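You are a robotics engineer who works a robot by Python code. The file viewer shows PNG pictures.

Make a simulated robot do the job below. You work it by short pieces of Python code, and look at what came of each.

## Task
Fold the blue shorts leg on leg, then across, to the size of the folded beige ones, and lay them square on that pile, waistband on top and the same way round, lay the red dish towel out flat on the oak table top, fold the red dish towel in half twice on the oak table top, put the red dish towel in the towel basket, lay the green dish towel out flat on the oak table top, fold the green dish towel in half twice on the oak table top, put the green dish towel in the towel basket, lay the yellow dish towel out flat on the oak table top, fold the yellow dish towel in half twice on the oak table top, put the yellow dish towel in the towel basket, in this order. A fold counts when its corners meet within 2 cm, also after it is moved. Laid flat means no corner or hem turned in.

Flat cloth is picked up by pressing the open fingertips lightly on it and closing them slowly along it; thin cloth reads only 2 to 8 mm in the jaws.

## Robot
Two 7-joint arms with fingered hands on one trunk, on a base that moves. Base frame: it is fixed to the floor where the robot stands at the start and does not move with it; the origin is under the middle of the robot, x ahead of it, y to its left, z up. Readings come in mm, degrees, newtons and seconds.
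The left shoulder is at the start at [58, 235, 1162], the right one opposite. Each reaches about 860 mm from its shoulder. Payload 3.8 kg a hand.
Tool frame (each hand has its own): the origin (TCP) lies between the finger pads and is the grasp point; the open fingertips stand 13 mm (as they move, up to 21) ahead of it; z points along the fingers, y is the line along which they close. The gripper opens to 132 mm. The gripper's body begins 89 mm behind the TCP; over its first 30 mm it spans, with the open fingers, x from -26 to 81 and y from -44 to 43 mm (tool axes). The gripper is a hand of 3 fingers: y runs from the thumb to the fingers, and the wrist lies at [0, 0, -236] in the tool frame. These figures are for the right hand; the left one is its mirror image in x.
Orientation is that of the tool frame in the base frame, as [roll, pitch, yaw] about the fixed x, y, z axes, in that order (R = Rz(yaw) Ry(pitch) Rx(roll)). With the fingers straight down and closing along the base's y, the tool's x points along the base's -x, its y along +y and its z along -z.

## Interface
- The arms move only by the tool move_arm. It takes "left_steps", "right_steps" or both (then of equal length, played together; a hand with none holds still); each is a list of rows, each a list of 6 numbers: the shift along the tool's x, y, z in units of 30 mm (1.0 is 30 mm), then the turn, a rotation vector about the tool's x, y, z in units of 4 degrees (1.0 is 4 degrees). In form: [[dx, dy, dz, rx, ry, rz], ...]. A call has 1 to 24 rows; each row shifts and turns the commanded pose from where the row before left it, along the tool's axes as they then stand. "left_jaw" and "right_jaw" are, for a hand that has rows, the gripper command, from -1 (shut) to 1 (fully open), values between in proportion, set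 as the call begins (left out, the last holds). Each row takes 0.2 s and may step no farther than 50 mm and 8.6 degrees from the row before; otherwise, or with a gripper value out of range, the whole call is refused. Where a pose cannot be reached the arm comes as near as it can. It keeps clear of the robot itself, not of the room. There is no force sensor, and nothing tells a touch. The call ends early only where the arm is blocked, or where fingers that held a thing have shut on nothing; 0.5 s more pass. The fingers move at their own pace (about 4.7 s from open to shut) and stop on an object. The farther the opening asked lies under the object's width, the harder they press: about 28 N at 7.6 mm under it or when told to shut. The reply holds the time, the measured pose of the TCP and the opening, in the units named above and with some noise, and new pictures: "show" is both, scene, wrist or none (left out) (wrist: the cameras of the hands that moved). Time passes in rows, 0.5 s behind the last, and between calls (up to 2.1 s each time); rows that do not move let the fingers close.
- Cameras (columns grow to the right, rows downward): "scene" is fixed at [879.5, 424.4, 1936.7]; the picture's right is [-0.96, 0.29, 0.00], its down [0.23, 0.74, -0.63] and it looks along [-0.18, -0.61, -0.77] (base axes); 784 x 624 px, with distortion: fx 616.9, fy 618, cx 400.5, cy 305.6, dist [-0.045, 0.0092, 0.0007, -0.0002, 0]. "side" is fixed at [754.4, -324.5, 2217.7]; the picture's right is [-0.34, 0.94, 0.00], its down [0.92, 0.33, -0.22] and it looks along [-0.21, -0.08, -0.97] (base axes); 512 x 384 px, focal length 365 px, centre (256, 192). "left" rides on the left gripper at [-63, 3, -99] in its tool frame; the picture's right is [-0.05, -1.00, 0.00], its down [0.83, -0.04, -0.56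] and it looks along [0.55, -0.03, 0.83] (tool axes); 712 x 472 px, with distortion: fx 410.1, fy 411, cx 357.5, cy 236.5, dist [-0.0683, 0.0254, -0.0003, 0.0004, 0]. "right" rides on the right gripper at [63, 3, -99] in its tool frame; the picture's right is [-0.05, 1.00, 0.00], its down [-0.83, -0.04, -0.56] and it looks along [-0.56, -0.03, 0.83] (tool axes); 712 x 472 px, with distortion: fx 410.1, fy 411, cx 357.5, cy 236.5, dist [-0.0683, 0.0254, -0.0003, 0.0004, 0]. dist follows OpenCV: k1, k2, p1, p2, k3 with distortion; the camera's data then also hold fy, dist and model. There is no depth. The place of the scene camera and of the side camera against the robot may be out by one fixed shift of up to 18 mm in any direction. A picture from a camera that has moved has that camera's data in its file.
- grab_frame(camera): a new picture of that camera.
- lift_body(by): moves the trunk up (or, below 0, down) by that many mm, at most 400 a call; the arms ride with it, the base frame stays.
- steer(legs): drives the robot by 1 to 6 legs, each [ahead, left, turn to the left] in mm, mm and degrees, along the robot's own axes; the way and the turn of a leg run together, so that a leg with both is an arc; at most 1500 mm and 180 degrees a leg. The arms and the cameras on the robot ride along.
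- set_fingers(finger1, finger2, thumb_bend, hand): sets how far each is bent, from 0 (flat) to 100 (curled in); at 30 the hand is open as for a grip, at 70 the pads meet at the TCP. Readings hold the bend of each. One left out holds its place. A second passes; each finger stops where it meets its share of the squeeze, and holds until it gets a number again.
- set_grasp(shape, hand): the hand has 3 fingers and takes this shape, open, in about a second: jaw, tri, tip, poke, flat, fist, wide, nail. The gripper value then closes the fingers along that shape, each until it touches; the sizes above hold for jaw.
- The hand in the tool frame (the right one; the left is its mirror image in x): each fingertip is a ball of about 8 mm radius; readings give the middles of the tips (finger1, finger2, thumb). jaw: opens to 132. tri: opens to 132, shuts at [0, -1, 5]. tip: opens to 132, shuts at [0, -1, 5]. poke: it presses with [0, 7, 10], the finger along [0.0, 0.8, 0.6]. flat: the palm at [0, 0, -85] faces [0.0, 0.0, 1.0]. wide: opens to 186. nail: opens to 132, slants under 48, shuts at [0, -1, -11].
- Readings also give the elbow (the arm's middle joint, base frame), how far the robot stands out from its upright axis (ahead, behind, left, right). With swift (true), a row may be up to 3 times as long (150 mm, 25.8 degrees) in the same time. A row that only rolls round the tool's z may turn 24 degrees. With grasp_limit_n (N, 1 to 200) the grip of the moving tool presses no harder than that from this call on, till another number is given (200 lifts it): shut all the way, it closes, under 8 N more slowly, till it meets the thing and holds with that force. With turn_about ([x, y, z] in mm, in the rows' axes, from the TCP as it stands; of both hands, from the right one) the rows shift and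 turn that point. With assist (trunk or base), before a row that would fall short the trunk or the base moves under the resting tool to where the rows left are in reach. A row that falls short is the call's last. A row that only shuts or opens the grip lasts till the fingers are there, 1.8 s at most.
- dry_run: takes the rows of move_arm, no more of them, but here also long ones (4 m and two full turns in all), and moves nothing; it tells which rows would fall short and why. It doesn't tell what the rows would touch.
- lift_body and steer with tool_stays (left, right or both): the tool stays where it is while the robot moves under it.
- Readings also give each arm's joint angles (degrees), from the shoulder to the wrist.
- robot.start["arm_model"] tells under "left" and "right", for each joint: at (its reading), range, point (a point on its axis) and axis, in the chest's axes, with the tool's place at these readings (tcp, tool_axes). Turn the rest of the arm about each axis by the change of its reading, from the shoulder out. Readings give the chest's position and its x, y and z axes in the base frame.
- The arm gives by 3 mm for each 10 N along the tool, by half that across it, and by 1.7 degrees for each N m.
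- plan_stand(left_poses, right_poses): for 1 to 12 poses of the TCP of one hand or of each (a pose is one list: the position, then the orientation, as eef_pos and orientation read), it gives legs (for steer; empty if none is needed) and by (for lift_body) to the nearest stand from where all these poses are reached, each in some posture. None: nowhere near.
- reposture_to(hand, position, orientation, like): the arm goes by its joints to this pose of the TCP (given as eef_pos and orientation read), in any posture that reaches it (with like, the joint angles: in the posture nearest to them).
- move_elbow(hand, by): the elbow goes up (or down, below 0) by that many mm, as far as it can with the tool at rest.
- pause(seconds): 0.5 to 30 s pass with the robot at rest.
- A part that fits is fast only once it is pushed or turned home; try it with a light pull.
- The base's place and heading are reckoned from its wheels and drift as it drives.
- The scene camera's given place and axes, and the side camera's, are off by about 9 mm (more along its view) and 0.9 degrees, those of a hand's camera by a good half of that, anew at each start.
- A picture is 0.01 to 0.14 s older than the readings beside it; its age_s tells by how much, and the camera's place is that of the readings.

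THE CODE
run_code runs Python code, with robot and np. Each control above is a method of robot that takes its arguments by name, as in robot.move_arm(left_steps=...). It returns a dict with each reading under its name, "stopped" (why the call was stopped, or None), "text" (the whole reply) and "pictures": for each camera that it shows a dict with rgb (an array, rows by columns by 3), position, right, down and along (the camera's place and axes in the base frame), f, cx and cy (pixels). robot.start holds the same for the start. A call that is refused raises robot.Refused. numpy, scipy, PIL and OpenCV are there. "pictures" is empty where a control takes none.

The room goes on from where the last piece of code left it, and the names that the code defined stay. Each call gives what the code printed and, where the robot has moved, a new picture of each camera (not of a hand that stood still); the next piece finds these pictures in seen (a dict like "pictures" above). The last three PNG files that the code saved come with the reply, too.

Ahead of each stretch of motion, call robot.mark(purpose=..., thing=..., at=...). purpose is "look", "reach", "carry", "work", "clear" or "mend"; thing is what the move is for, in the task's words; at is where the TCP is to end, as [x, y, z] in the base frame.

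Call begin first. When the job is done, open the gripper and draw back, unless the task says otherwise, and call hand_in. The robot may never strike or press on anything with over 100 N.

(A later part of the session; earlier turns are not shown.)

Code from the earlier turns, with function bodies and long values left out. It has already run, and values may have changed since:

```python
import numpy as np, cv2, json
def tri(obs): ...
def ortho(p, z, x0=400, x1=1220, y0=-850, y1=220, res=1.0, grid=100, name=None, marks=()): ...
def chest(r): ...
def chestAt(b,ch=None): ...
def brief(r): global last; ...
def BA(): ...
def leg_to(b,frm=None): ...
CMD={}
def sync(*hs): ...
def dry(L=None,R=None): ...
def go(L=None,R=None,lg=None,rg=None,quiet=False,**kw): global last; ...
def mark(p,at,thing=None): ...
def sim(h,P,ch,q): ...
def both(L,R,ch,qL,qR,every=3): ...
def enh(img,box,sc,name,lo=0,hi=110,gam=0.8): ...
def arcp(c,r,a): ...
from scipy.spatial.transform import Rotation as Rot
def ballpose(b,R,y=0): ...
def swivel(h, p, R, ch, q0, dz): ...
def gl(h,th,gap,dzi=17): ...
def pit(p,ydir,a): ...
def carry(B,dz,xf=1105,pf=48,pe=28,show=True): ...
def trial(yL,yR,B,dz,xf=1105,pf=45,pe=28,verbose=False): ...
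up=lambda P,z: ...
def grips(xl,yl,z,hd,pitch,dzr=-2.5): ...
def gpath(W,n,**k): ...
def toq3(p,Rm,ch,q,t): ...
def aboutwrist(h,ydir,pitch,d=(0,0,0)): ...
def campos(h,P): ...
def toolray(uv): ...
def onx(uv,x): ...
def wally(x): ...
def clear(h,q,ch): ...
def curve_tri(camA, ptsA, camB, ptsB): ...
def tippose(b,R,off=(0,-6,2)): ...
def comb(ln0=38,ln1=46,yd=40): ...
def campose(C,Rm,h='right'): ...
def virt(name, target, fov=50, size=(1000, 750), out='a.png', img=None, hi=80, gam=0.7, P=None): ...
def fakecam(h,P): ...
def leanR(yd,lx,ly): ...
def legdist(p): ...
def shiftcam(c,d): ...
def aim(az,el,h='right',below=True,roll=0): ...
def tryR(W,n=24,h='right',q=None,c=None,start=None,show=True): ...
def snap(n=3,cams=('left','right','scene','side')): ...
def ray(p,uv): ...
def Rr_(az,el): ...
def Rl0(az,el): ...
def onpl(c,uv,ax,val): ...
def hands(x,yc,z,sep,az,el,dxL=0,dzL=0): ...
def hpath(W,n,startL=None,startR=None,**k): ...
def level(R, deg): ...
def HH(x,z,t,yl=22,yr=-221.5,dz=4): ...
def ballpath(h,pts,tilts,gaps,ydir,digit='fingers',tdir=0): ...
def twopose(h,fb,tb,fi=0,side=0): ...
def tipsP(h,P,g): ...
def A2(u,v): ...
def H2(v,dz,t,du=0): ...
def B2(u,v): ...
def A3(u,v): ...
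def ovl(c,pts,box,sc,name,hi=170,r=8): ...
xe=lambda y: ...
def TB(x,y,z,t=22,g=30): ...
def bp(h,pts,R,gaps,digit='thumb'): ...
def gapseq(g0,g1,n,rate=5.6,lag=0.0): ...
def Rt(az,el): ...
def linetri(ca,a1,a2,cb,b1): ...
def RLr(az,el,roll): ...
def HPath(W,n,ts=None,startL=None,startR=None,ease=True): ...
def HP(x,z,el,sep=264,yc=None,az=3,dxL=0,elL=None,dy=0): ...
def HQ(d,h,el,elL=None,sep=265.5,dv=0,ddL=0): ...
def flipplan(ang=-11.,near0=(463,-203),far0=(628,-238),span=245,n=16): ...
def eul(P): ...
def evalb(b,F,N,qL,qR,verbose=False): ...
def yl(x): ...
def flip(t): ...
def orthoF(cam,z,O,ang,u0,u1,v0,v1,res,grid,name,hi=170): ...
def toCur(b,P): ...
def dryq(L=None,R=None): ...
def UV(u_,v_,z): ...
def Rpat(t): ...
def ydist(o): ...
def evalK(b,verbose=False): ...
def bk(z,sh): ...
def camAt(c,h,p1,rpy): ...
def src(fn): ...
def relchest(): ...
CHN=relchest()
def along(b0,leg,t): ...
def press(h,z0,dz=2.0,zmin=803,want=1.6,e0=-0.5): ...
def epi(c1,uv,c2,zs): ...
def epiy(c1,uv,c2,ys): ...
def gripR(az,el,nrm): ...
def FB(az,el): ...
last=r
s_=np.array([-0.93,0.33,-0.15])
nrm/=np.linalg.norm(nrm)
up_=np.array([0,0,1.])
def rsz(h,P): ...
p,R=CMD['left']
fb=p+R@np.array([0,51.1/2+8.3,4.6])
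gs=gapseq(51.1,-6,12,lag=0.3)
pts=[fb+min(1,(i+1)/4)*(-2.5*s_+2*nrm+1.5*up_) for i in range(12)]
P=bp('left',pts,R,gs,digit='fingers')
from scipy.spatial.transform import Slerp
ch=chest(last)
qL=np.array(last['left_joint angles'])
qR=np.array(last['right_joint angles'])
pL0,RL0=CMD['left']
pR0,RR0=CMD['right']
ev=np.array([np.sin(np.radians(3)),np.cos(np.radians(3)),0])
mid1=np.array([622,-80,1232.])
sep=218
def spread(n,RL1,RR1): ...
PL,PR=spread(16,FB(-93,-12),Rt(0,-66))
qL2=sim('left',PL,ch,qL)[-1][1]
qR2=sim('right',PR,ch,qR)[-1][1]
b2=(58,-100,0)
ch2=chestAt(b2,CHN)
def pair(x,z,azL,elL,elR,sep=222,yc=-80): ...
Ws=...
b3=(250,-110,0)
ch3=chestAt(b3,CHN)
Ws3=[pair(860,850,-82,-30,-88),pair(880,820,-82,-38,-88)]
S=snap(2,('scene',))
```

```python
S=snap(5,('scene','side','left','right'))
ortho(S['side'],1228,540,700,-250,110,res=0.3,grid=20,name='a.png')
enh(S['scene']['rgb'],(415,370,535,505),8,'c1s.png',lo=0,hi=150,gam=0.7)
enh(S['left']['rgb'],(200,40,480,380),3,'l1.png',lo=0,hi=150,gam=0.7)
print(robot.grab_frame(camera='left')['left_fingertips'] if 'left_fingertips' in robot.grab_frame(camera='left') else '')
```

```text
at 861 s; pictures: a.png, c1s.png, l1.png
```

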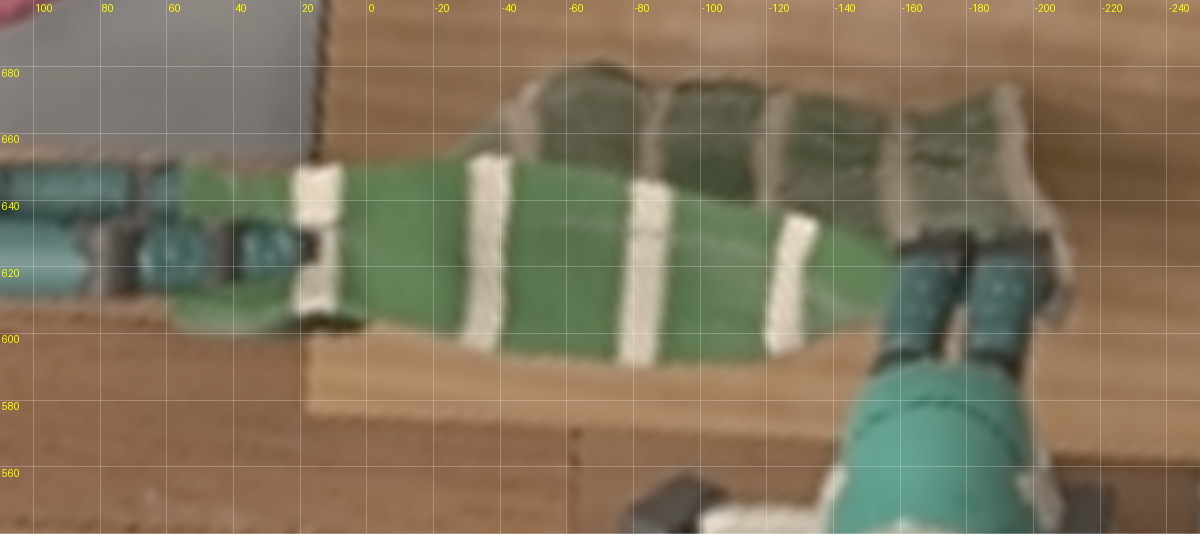

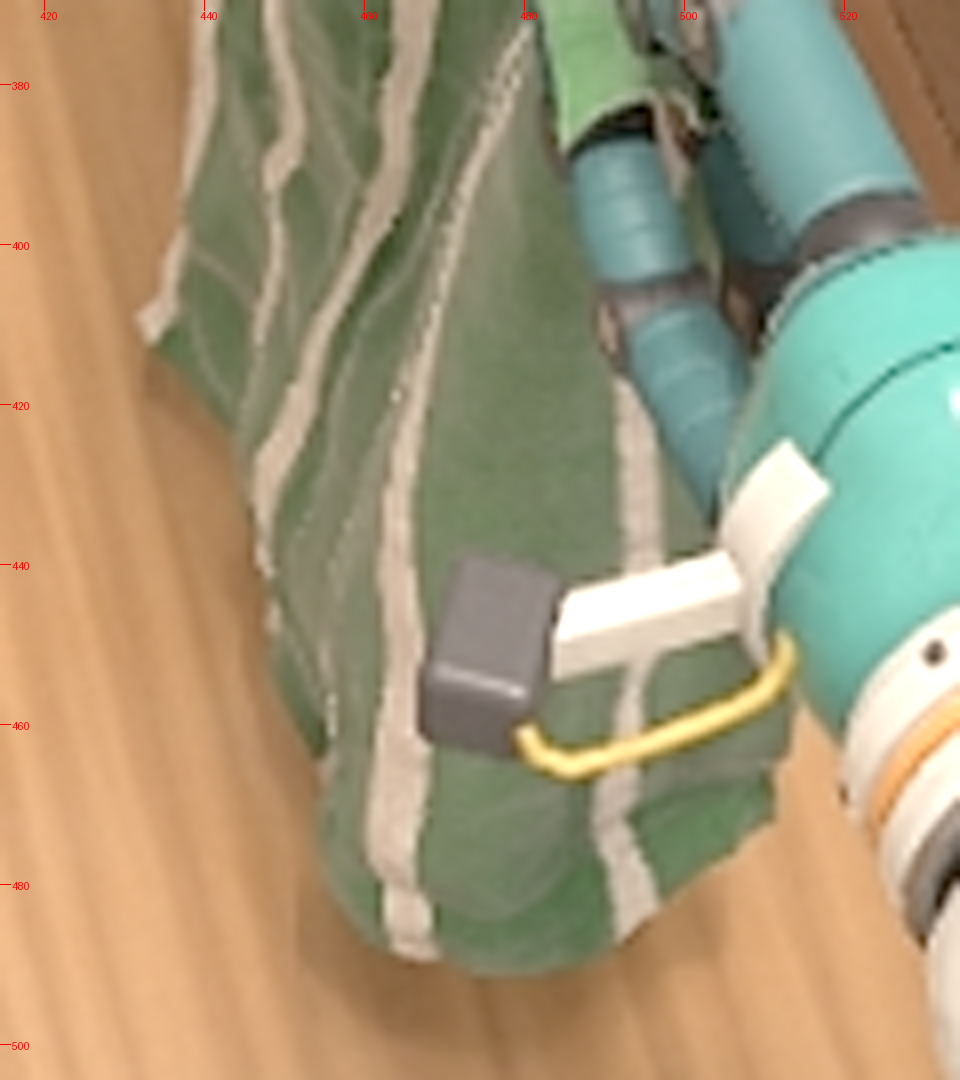

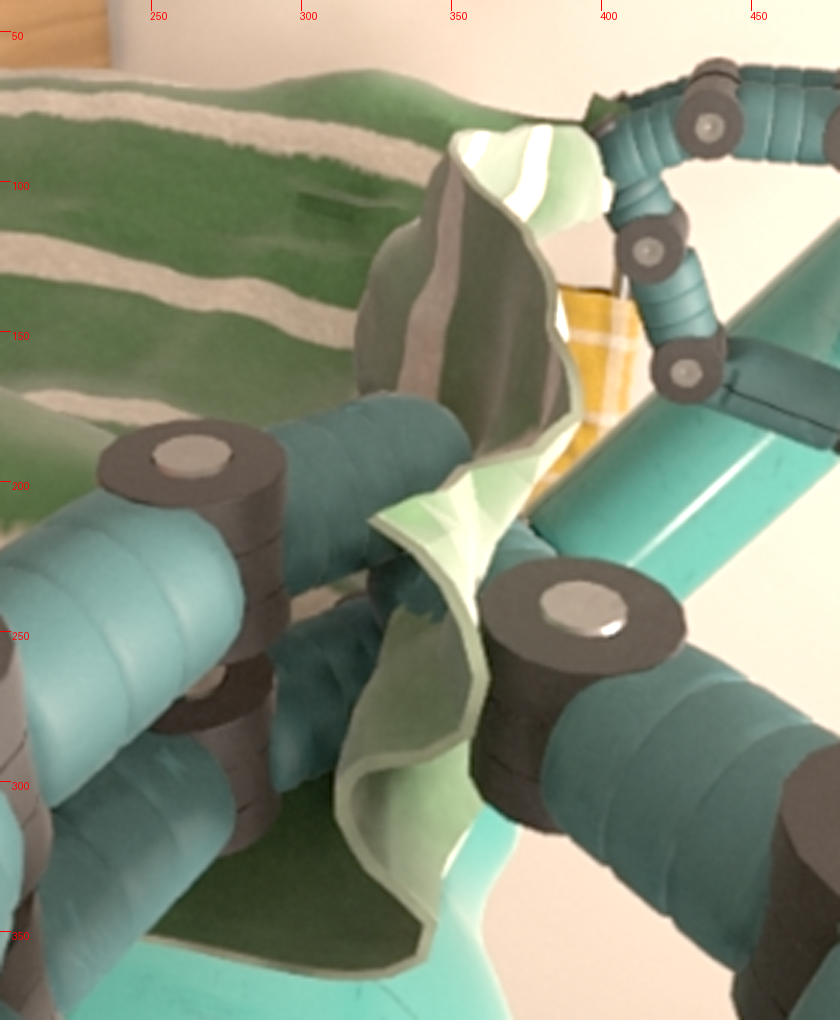

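```python
mark('work',(430,-80,1232))
r=robot.steer(legs=[leg_to((35,-103,0))]); last=r; sync(); brief(r)
print(last['left_fingertips'],last['right_fingertips'])
```

```text
t 863.5 stopped None base [35.6, -104.4, 0.3] chest [48.8, -106.7, 1145.1] trunk [-441.0, 41.0]
  left [425.4, 40.0, 1232.1] [-102.0, 0.1, 178.2] gap 0.0 q [ 69.  96. -31. 112.  -8.  57. -66.] el [ 192.  433. 1207.]
  right [416.9, -177.5, 1232.4] [155.8, 0.0, 90.8] gap 0.0 q [ 140.   59.  -65.  112.  111. -102.   87.] el [ 315. -466. 1363.]
[[-11.9, 3.0, 6.1], [11.3, 4.5, 5.5], [0.0, -3.5, 3.1]] [[13.2, 0.7, 4.9], [-13.2, -0.4, 4.7], [1.3, -6.6, 3.6]]
at 864 s; pictures: scene, right, left, side
```

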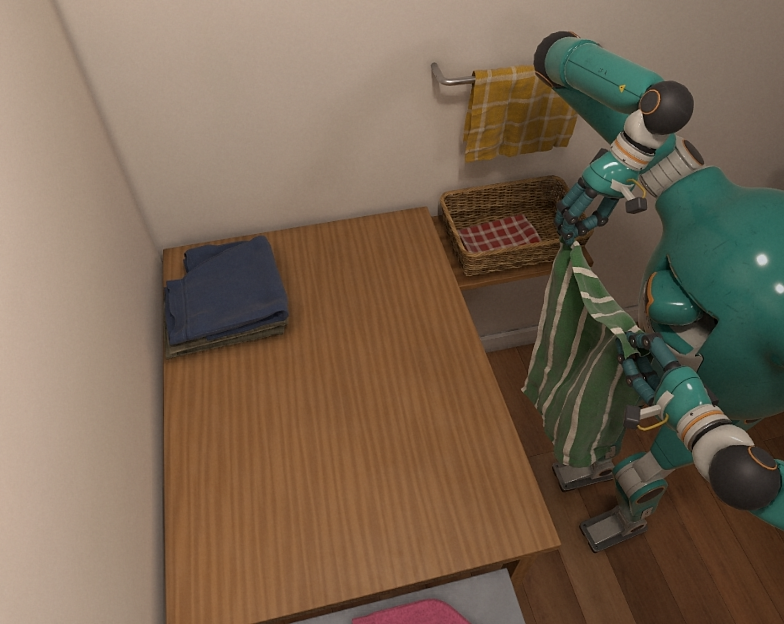

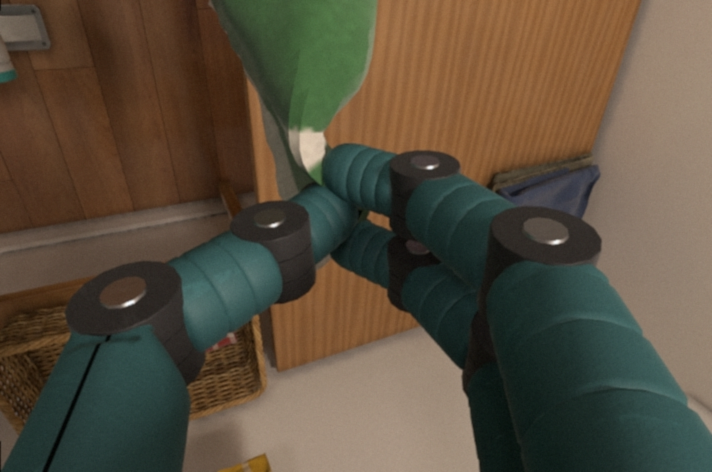

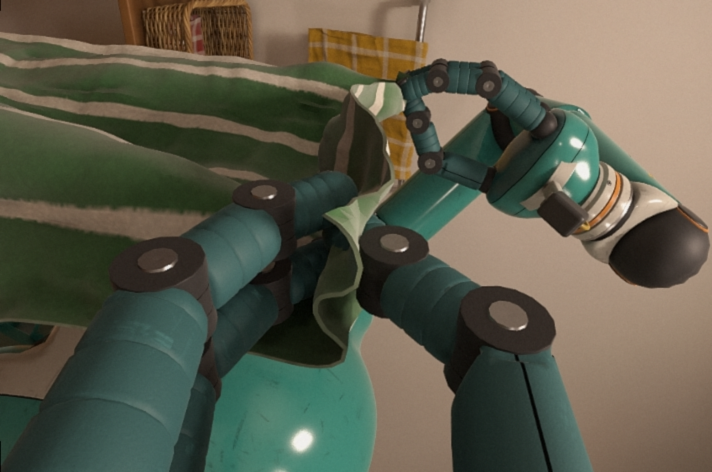

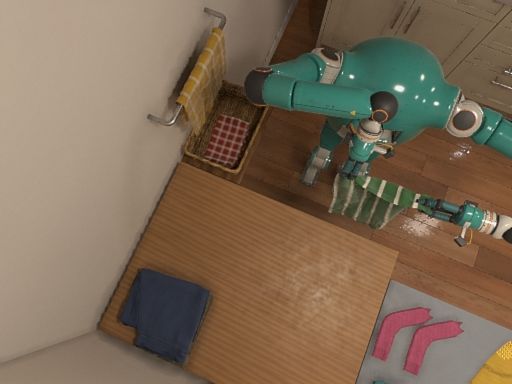

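```python
def pair(x,z,azL,elL,elR,sep=217,yc=-82):
    m=np.array([x,yc-0.052*(x-480),z]); return ((m+ev*sep/2,FB(azL,elL)),(m-ev*sep/2,Rt(-3,elR)))
Ws=[pair(422,1080,-93,-15,-82,yc=-80),pair(448,965,-92,-20,-90),pair(535,888,-90,-25,-90),pair(665,862,-86,-28,-88)]
PL,PR=HPath(Ws,24)
ch=chest(last); qL=np.array(last['left_joint angles']); qR=np.array(last['right_joint angles'])
both(PL,PR,ch,qL,qR,4); print(rsz('left',PL)[0]); dry(PL,PR)
mark('work',(665,-92,862))
r=go(PL,PR)
print(last['left_fingertips'],last['right_fingertips'])
S=snap(3,('scene','side'))
ortho(S['scene'],803,400,750,-300,130,res=0.4,grid=50,name='a.png')
```

```text
0 L 0 [ 425.   39. 1221.] [ 68.  96. -32. 113.  -8.  57. -68.] R 0 [ 417. -178. 1221.] [ 138.   59.  -65.  113.  111. -102.   88.] elR [ 319. -467. 1358.] d 325
4 L 0 [ 426.   34. 1130.] [ 59.  94. -35. 117. -11.  53. -78.] R 0 [ 416. -183. 1130.] [128.  59. -68. 119. 110. -96.  92.] elR [ 344. -477. 1315.] d 322
8 L 0 [ 432.   30. 1040.] [ 54.  88. -41. 116. -19.  50. -84.] R 0 [ 420. -187. 1040.] [118.  58. -73. 120. 105. -90.  92.] elR [ 365. -483. 1266.] d 321
12 L 0 [459.  28. 956.] [ 54.  79. -49. 109. -28.  49. -87.] R 0 [ 447. -189.  956.] [108.  55. -78. 114.  99. -85.  86.] elR [ 381. -480. 1215.] d 321
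16 L 0 [528.  24. 893.] [ 61.  67. -55.  90. -35.  53. -87.] R 0 [ 517. -193.  893.] [103.  49. -82.  99.  93. -81.  74.] elR [ 395. -461. 1177.] d 321
20 L 0 [611.  20. 868.] [ 69.  55. -58.  67. -38.  60. -89.] R 0 [ 600. -197.  868.] [101.  41. -83.  76.  92. -79.  59.] elR [ 407. -424. 1155.] d 321
23 L 0 [671.  17. 862.] [ 77.  44. -59.  43. -39.  69. -94.] R 0 [ 659. -200.  862.] [102.  33. -83.  55.  93. -80.  46.] elR [ 416. -379. 1143.] d 321
[11, 23, 23, 23, 22, 22, 22, 23, 24, 24, 23, 22, 20, 22, 24, 25, 23, 21, 21, 22, 23, 23, 24, 12]
every row is in reach
t 871.2 stopped None base [35.3, -104.4, 0.3] chest [47.6, -106.3, 1145.3] trunk [-441.0, 41.0]
  left [670.2, 16.3, 862.6] [-118.0, 0.3, -176.2] gap 0.0 q [ 77.  43. -58.  42. -40.  69. -94.] el [ 368.  262. 1044.]
  right [659.5, -200.1, 862.8] [178.0, 0.0, 86.9] gap 0.0 q [102.  33. -84.  54.  94. -79.  46.] el [ 415. -377. 1145.]
  err left [-0.5 -0.4  0.6] [ 0.  -0.3 -0.2] gap 0.0 tipz [857.1 856.  864.2]
  err right [ 0.2 -0.1  0.8] [-0.  -0.  -0.1] gap 0.0 tipz [857.9 858.1 859. ]
[[-11.9, 3.0, 6.1], [11.3, 4.5, 5.5], [0.0, -3.5, 3.1]] [[13.2, 0.7, 4.9], [-13.2, -0.4, 4.7], [1.3, -6.6, 3.6]]
at 872 s; pictures: scene, right, left, side, a.png
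```

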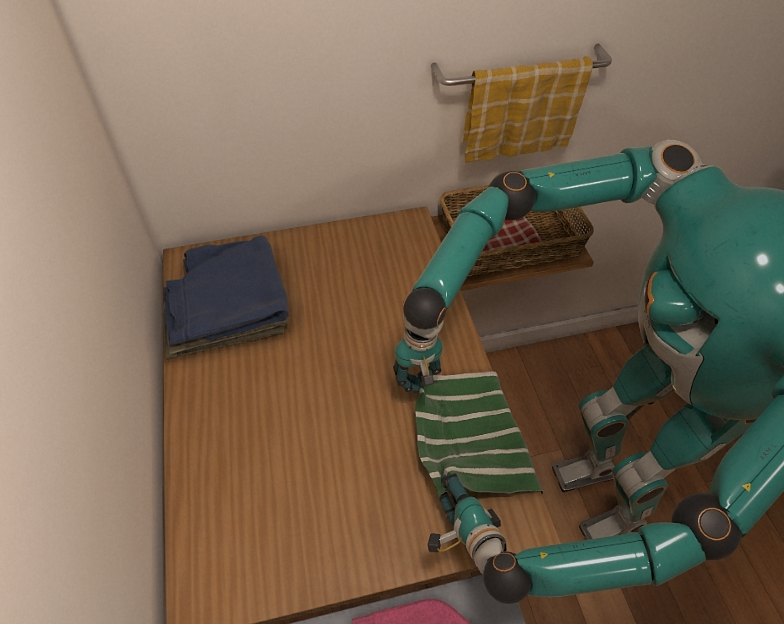

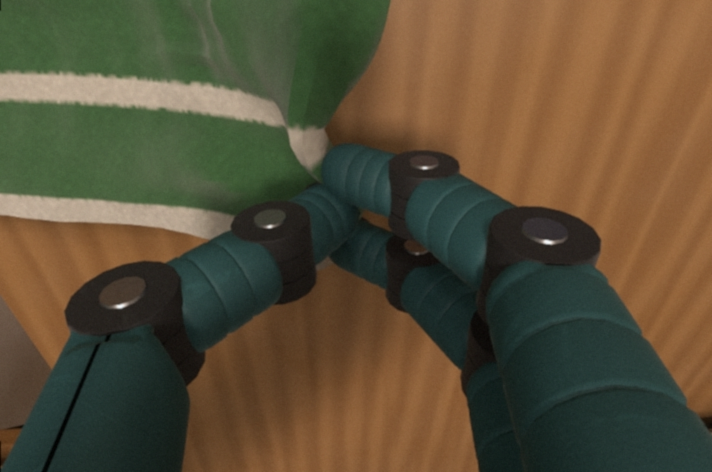

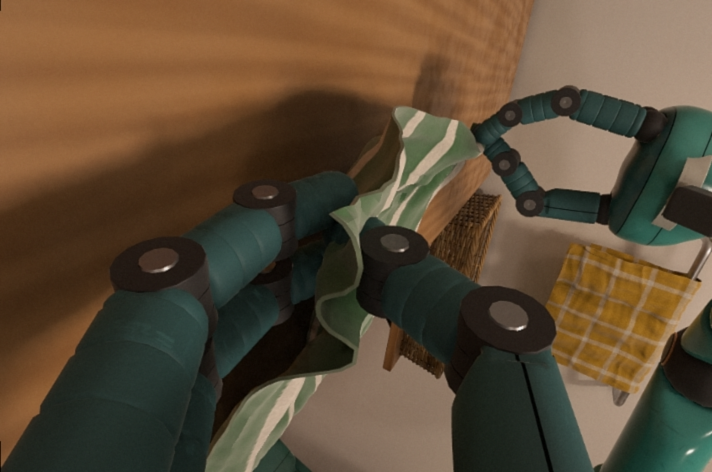

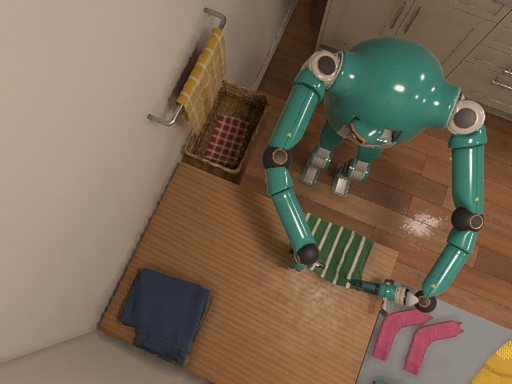

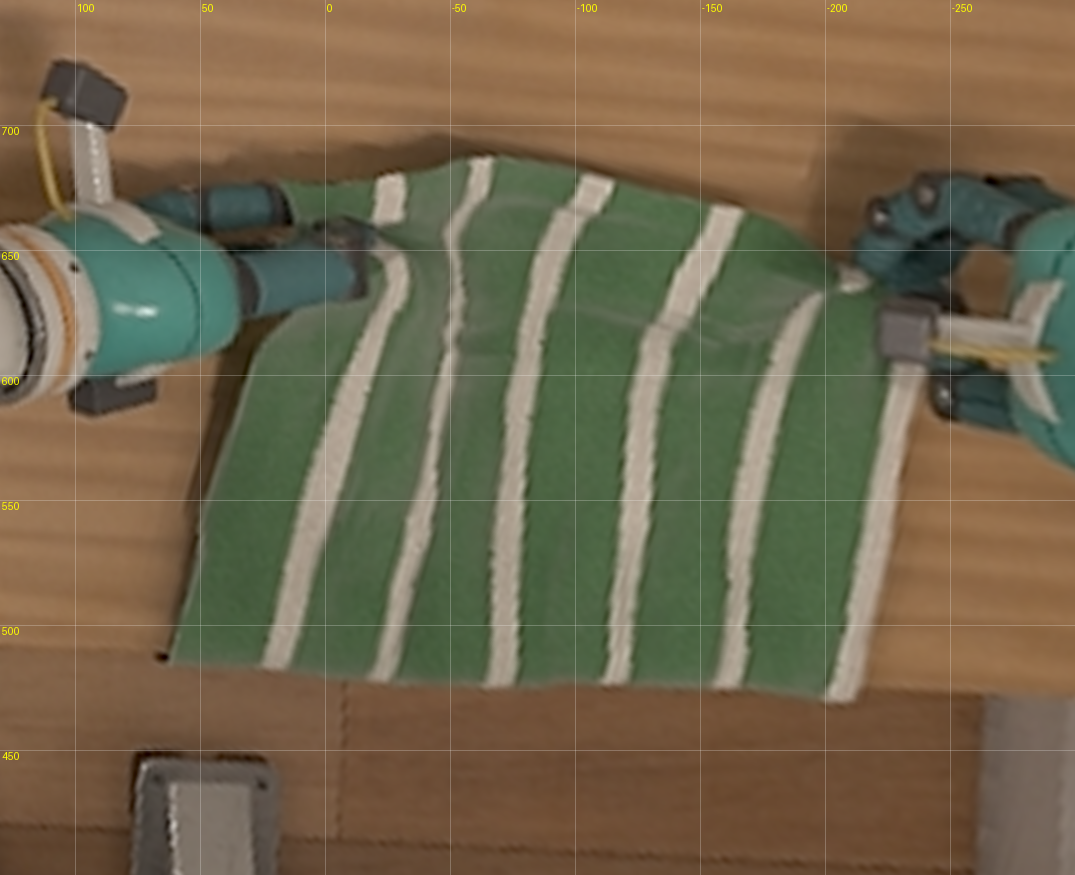

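```python
X,_=tri([(S['scene'],(523.5,389)),(S['side'],(329.5,210))]); print(X,_,np.linalg.norm(X-np.array([417,-190,1227])))
# hanging part now
enh(S['scene']['rgb'],(470,350,580,520),6,'c1s.png',lo=0,hi=150,gam=0.7)
```

```text
[ 441.1 -136.2  835.5] [0.9836528828969472, 0.9836528828968] 395.9104475744327
at 872 s; pictures: c1s.png
```

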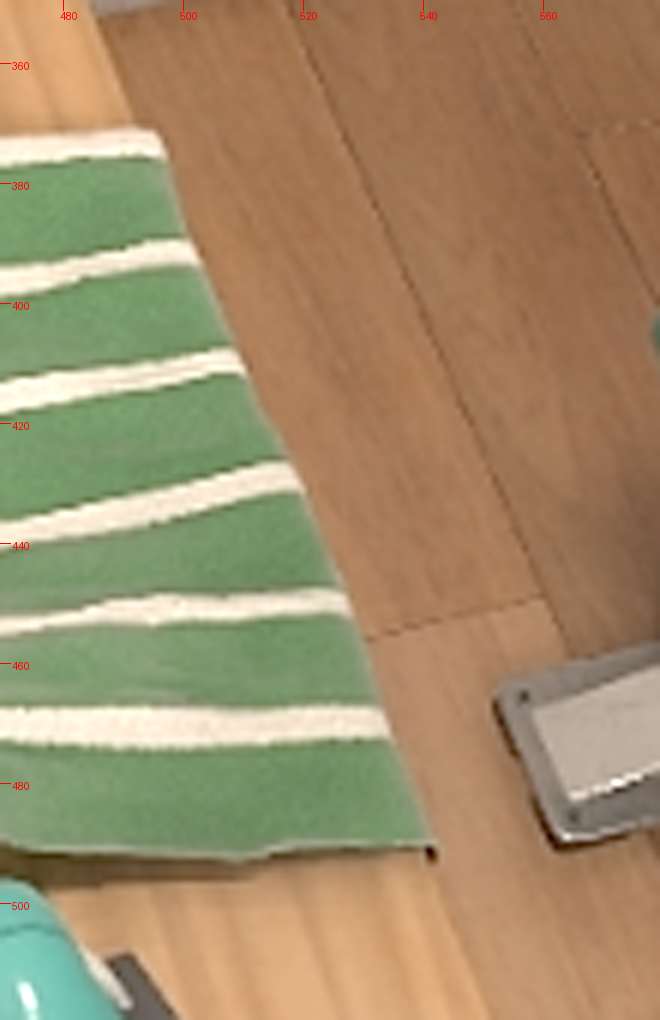

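```python
mark('work',(880,-103,862))
r=robot.steer(legs=[leg_to((250,-115.5,0.3))]); last=r; sync(); brief(r)
S=snap(3,('scene','side'))
ortho(S['scene'],803,430,950,-300,130,res=0.45,grid=50,name='a.png')
ortho(S['side'],803,430,950,-300,130,res=0.45,grid=50,name='b.png')
```

```text
t 873.9 stopped None base [246.2, -116.6, -0.3] chest [266.5, -120.3, 1145.2] trunk [-441.0, 41.0]
  left [888.4, -0.1, 859.9] [-118.0, -0.1, -176.4] gap 0.0 q [ 76.  43. -58.  42. -40.  69. -94.] el [ 585.  247. 1044.]
  right [876.5, -216.8, 860.4] [178.2, 0.0, 86.7] gap 0.0 q [102.  33. -84.  55.  94. -79.  46.] el [ 629. -393. 1145.]
at 875 s; pictures: scene, right, left, side, a.png, b.png
```

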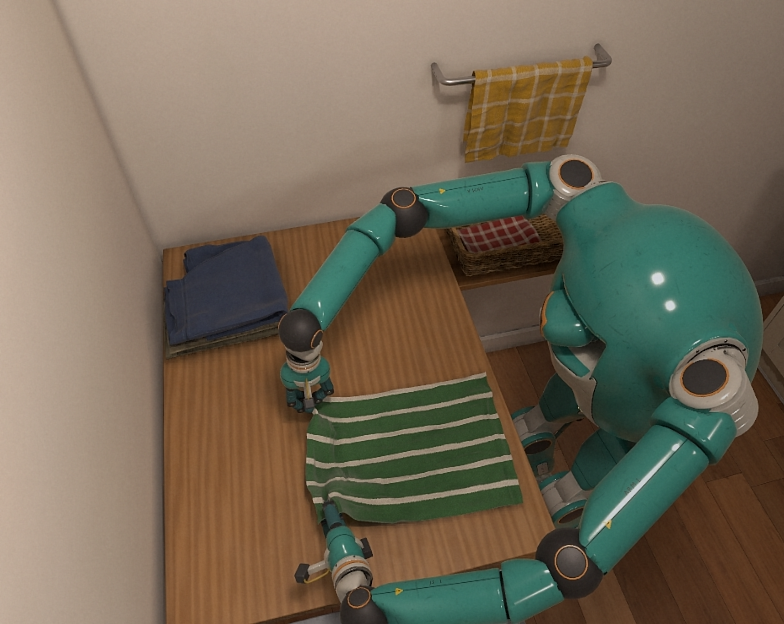

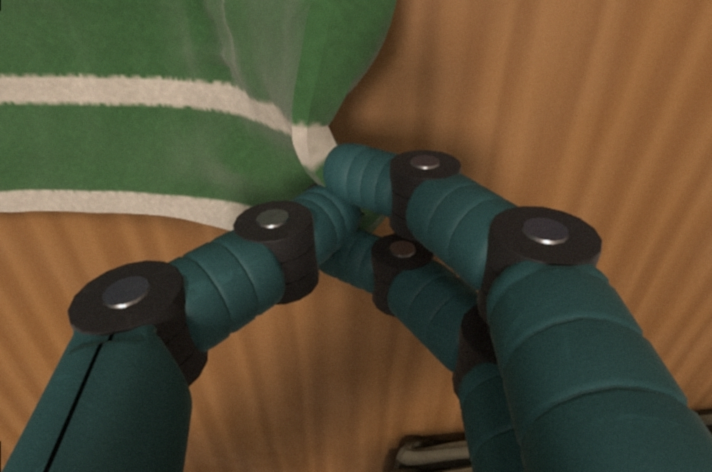

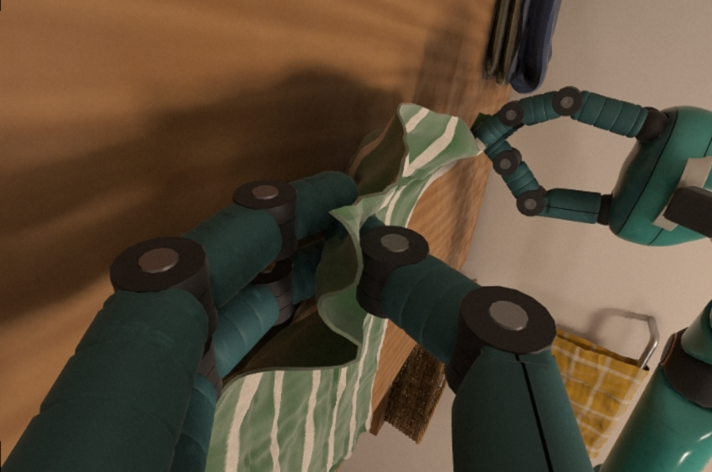

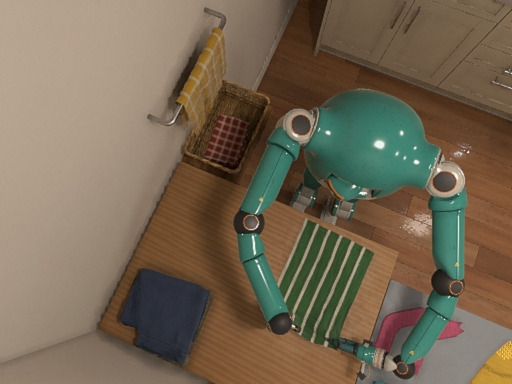

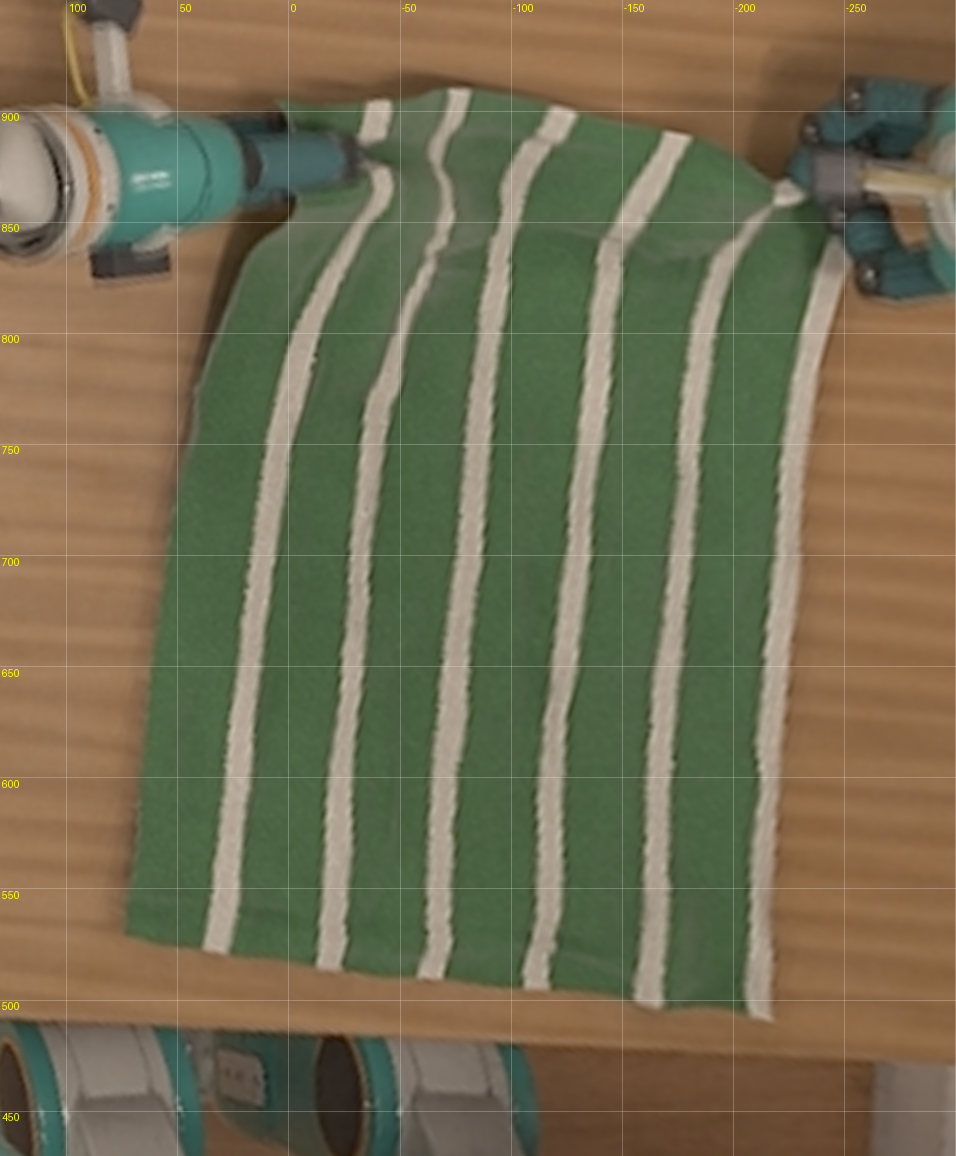

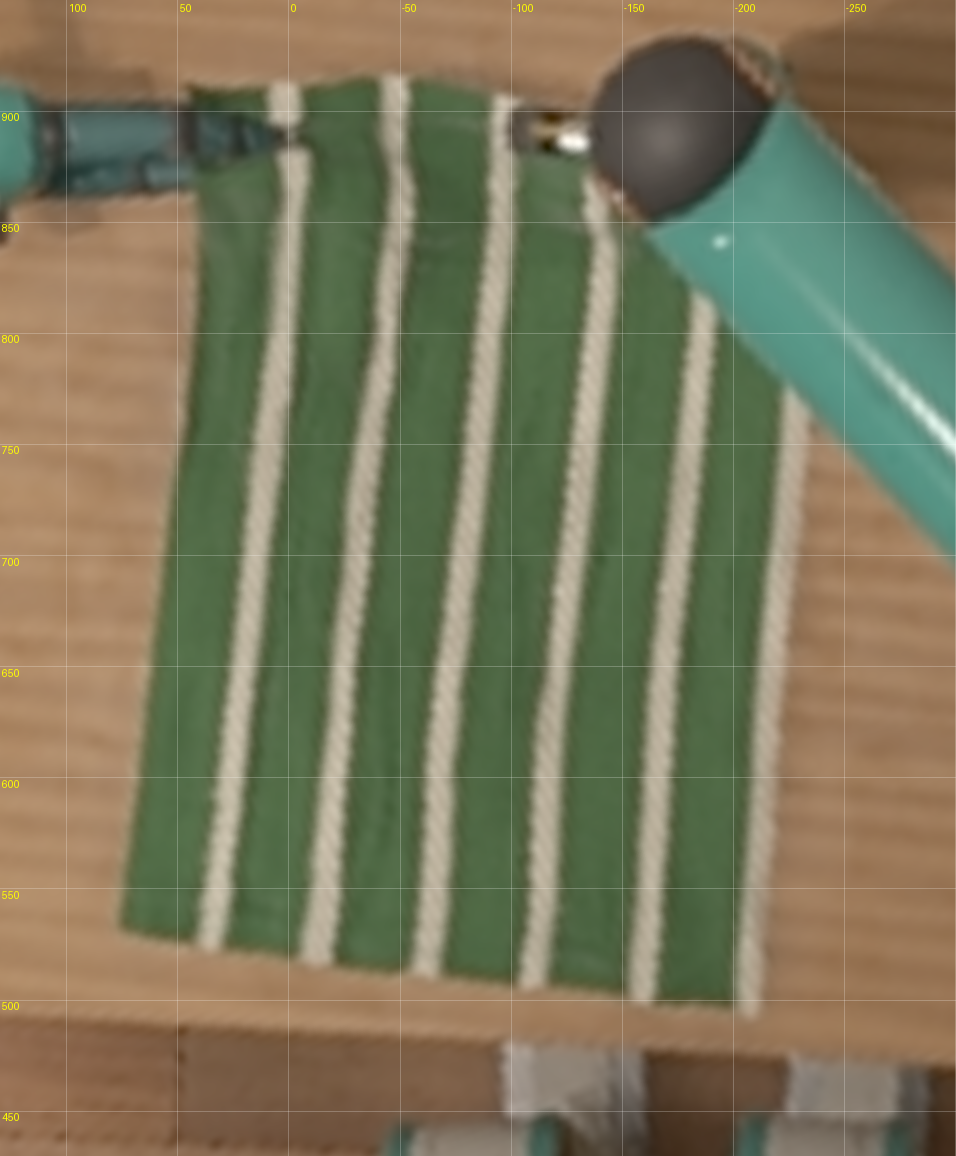

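```python
print(last['left_fingertips'],last['right_fingertips'])
S=snap(4,('right','left','scene'))
enh(S['right']['rgb'],(180,60,520,330),3.5,'a.png',lo=0,hi=130,gam=0.7)
enh(S['left']['rgb'],(380,80,540,200),7,'b.png',lo=0,hi=170,gam=0.7)
enh(S['scene']['rgb'],(275,375,365,450),12,'c.png',lo=0,hi=150,gam=0.7)
```

```text
[[-11.9, 3.0, 6.1], [11.3, 4.5, 5.5], [0.0, -3.5, 3.1]] [[13.2, 0.7, 4.9], [-11.3, -4.6, 1.8], [0.1, -6.6, 2.5]]
at 875 s; pictures: a.png, b.png, c.png
```

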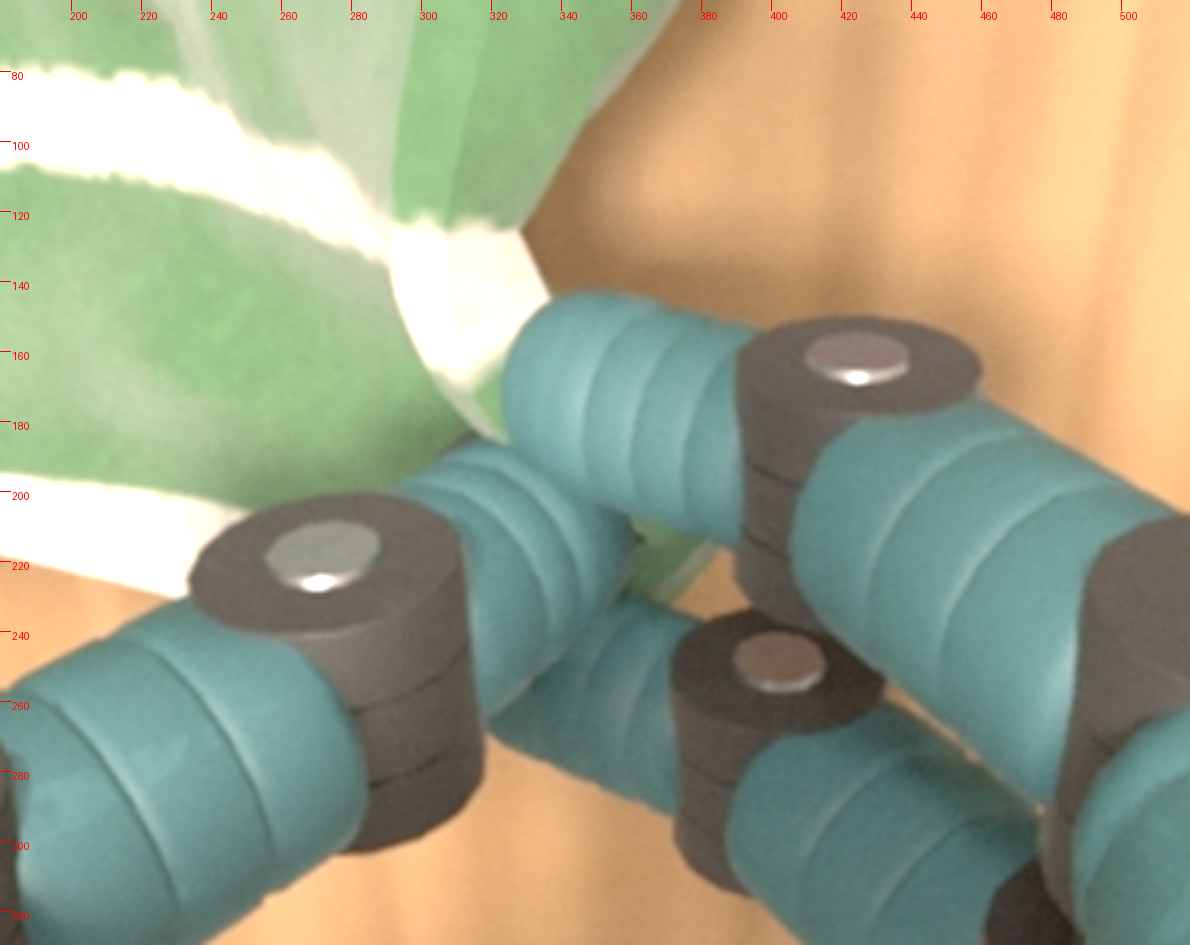

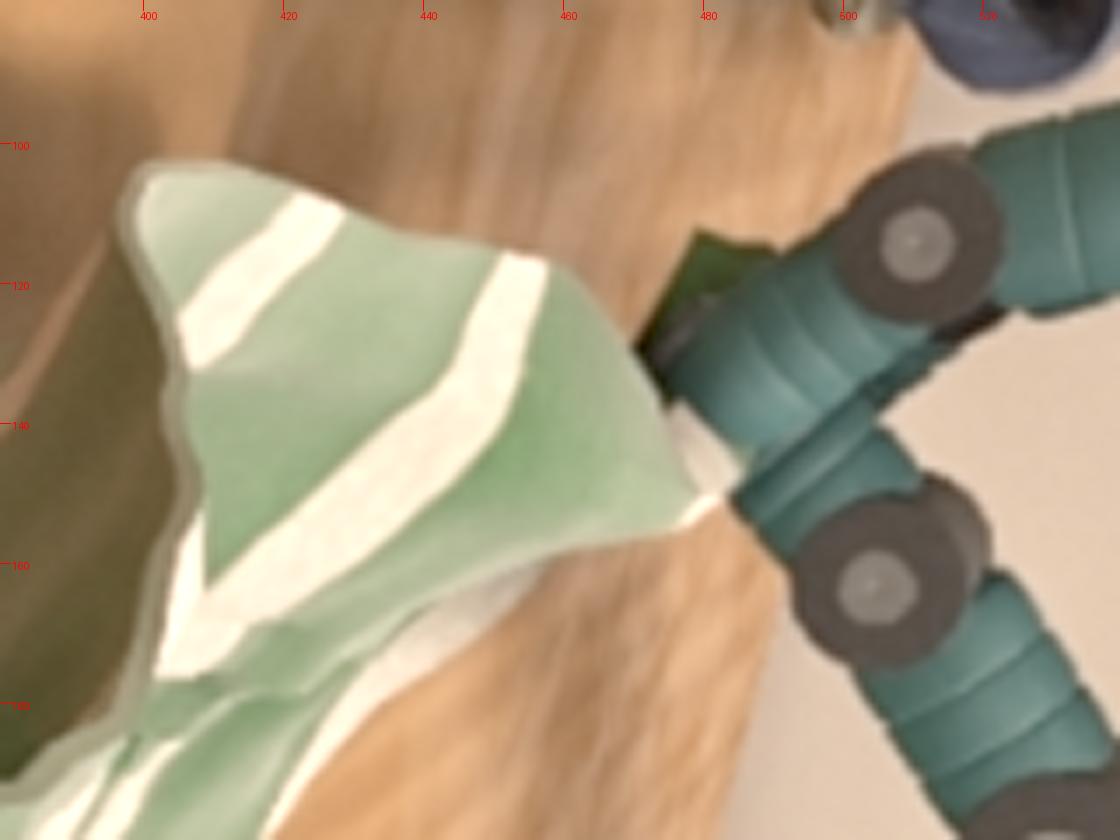

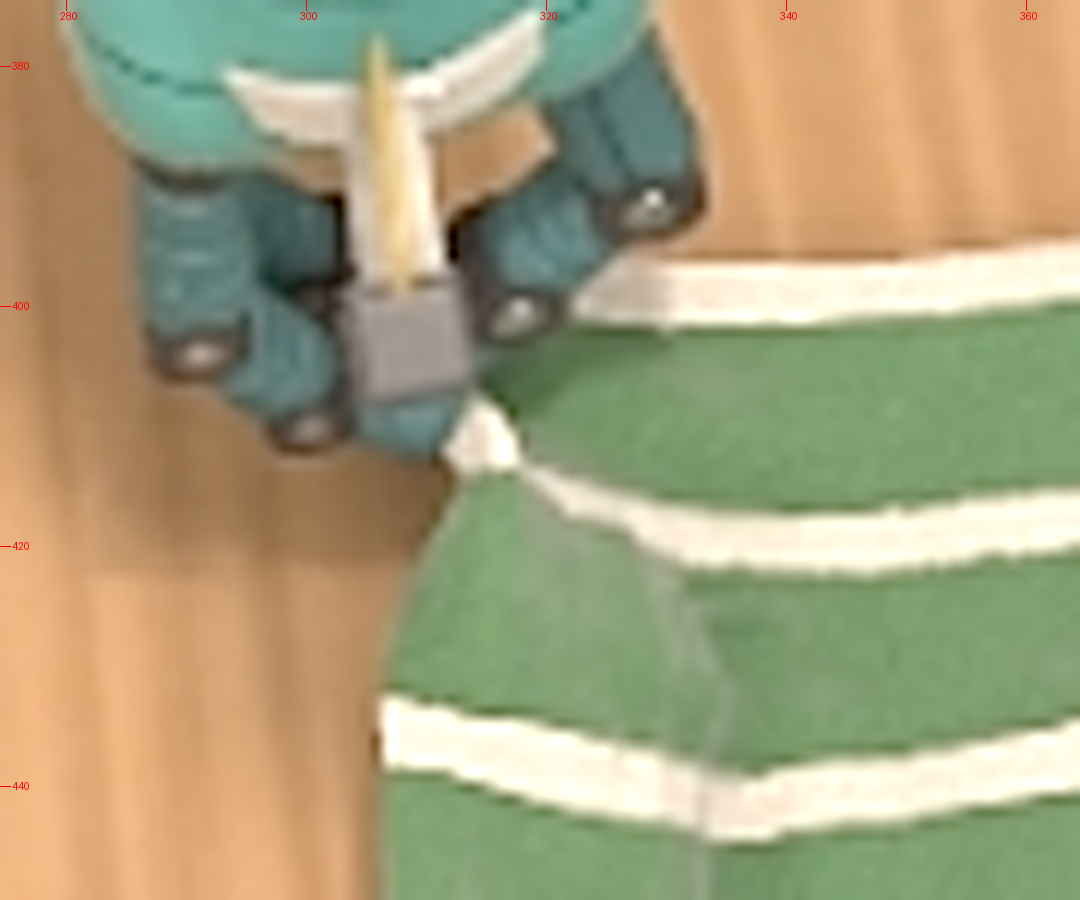

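```python
Ws=[((np.array([903,0,843.]),FB(-88,-34)),(np.array([883,-218,835.]),Rt(-5,-89))),
    ((np.array([907,1,828.]),FB(-89,-40)),(np.array([885,-218.5,812.5]),Rt(-6,-89.5)))]
PL,PR=HPath(Ws,6)
ch=chest(last); qL=np.array(last['left_joint angles']); qR=np.array(last['right_joint angles'])
both(PL,PR,ch,qL,qR,2); dry(PL,PR)
mark('work',(896,-109,815))
r=go(PL,PR)
S=snap(3,('right','scene'))
ortho(S['scene'],803,750,1000,-330,110,res=0.4,grid=50,name='a.png')
```

```text
0 L 0 [892.  -0. 856.] [ 78.  42. -59.  40. -41.  70. -94.] R 0 [ 878. -217.  855.] [102.  32. -84.  53.  94. -79.  46.] elR [ 633. -390. 1141.] d 320
2 L 0 [903.  -0. 843.] [ 82.  37. -61.  28. -44.  75. -97.] R 0 [ 883. -218.  835.] [100.  30. -84.  48.  94. -78.  44.] elR [ 633. -378. 1128.] d 316
4 L 0 [907.   1. 831.] [ 84.  33. -64.  23. -46.  76. -97.] R 0 [ 885. -218.  817.] [ 99.  28. -84.  44.  94. -77.  43.] elR [ 632. -370. 1116.] d 313
5 L 0 [907.   1. 828.] [ 85.  33. -65.  22. -47.  76. -97.] R 0 [ 885. -219.  812.] [ 98.  27. -84.  44.  94. -77.  43.] elR [ 632. -368. 1113.] d 312
every row is in reach
t 876.4 stopped None base [246.1, -116.6, -0.3] chest [262.9, -120.0, 1145.4] trunk [-441.0, 41.0]
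  left [903.9, 0.5, 830.0] [-130.1, 0.3, -179.2] gap 0.0 q [ 85.  33. -64.  22. -47.  76. -97.] el [ 612.  181. 1060.]
  right [882.4, -218.3, 816.1] [178.9, -0.2, 84.2] gap 0.0 q [ 98.  28. -83.  44.  93. -77.  43.] el [ 628. -371. 1114.]
  err left [-3.1 -0.5  2. ] [ 0.1 -0.3 -0.2] gap 0.0 tipz [823.8 825.1 830.7]
  err right [-2.6  0.2  3.6] [ 0.1 -0.6  0.2] gap 0.0 tipz [811.3 814.2 813.5]
at 876 s; pictures: scene, right, left, side, a.png
```

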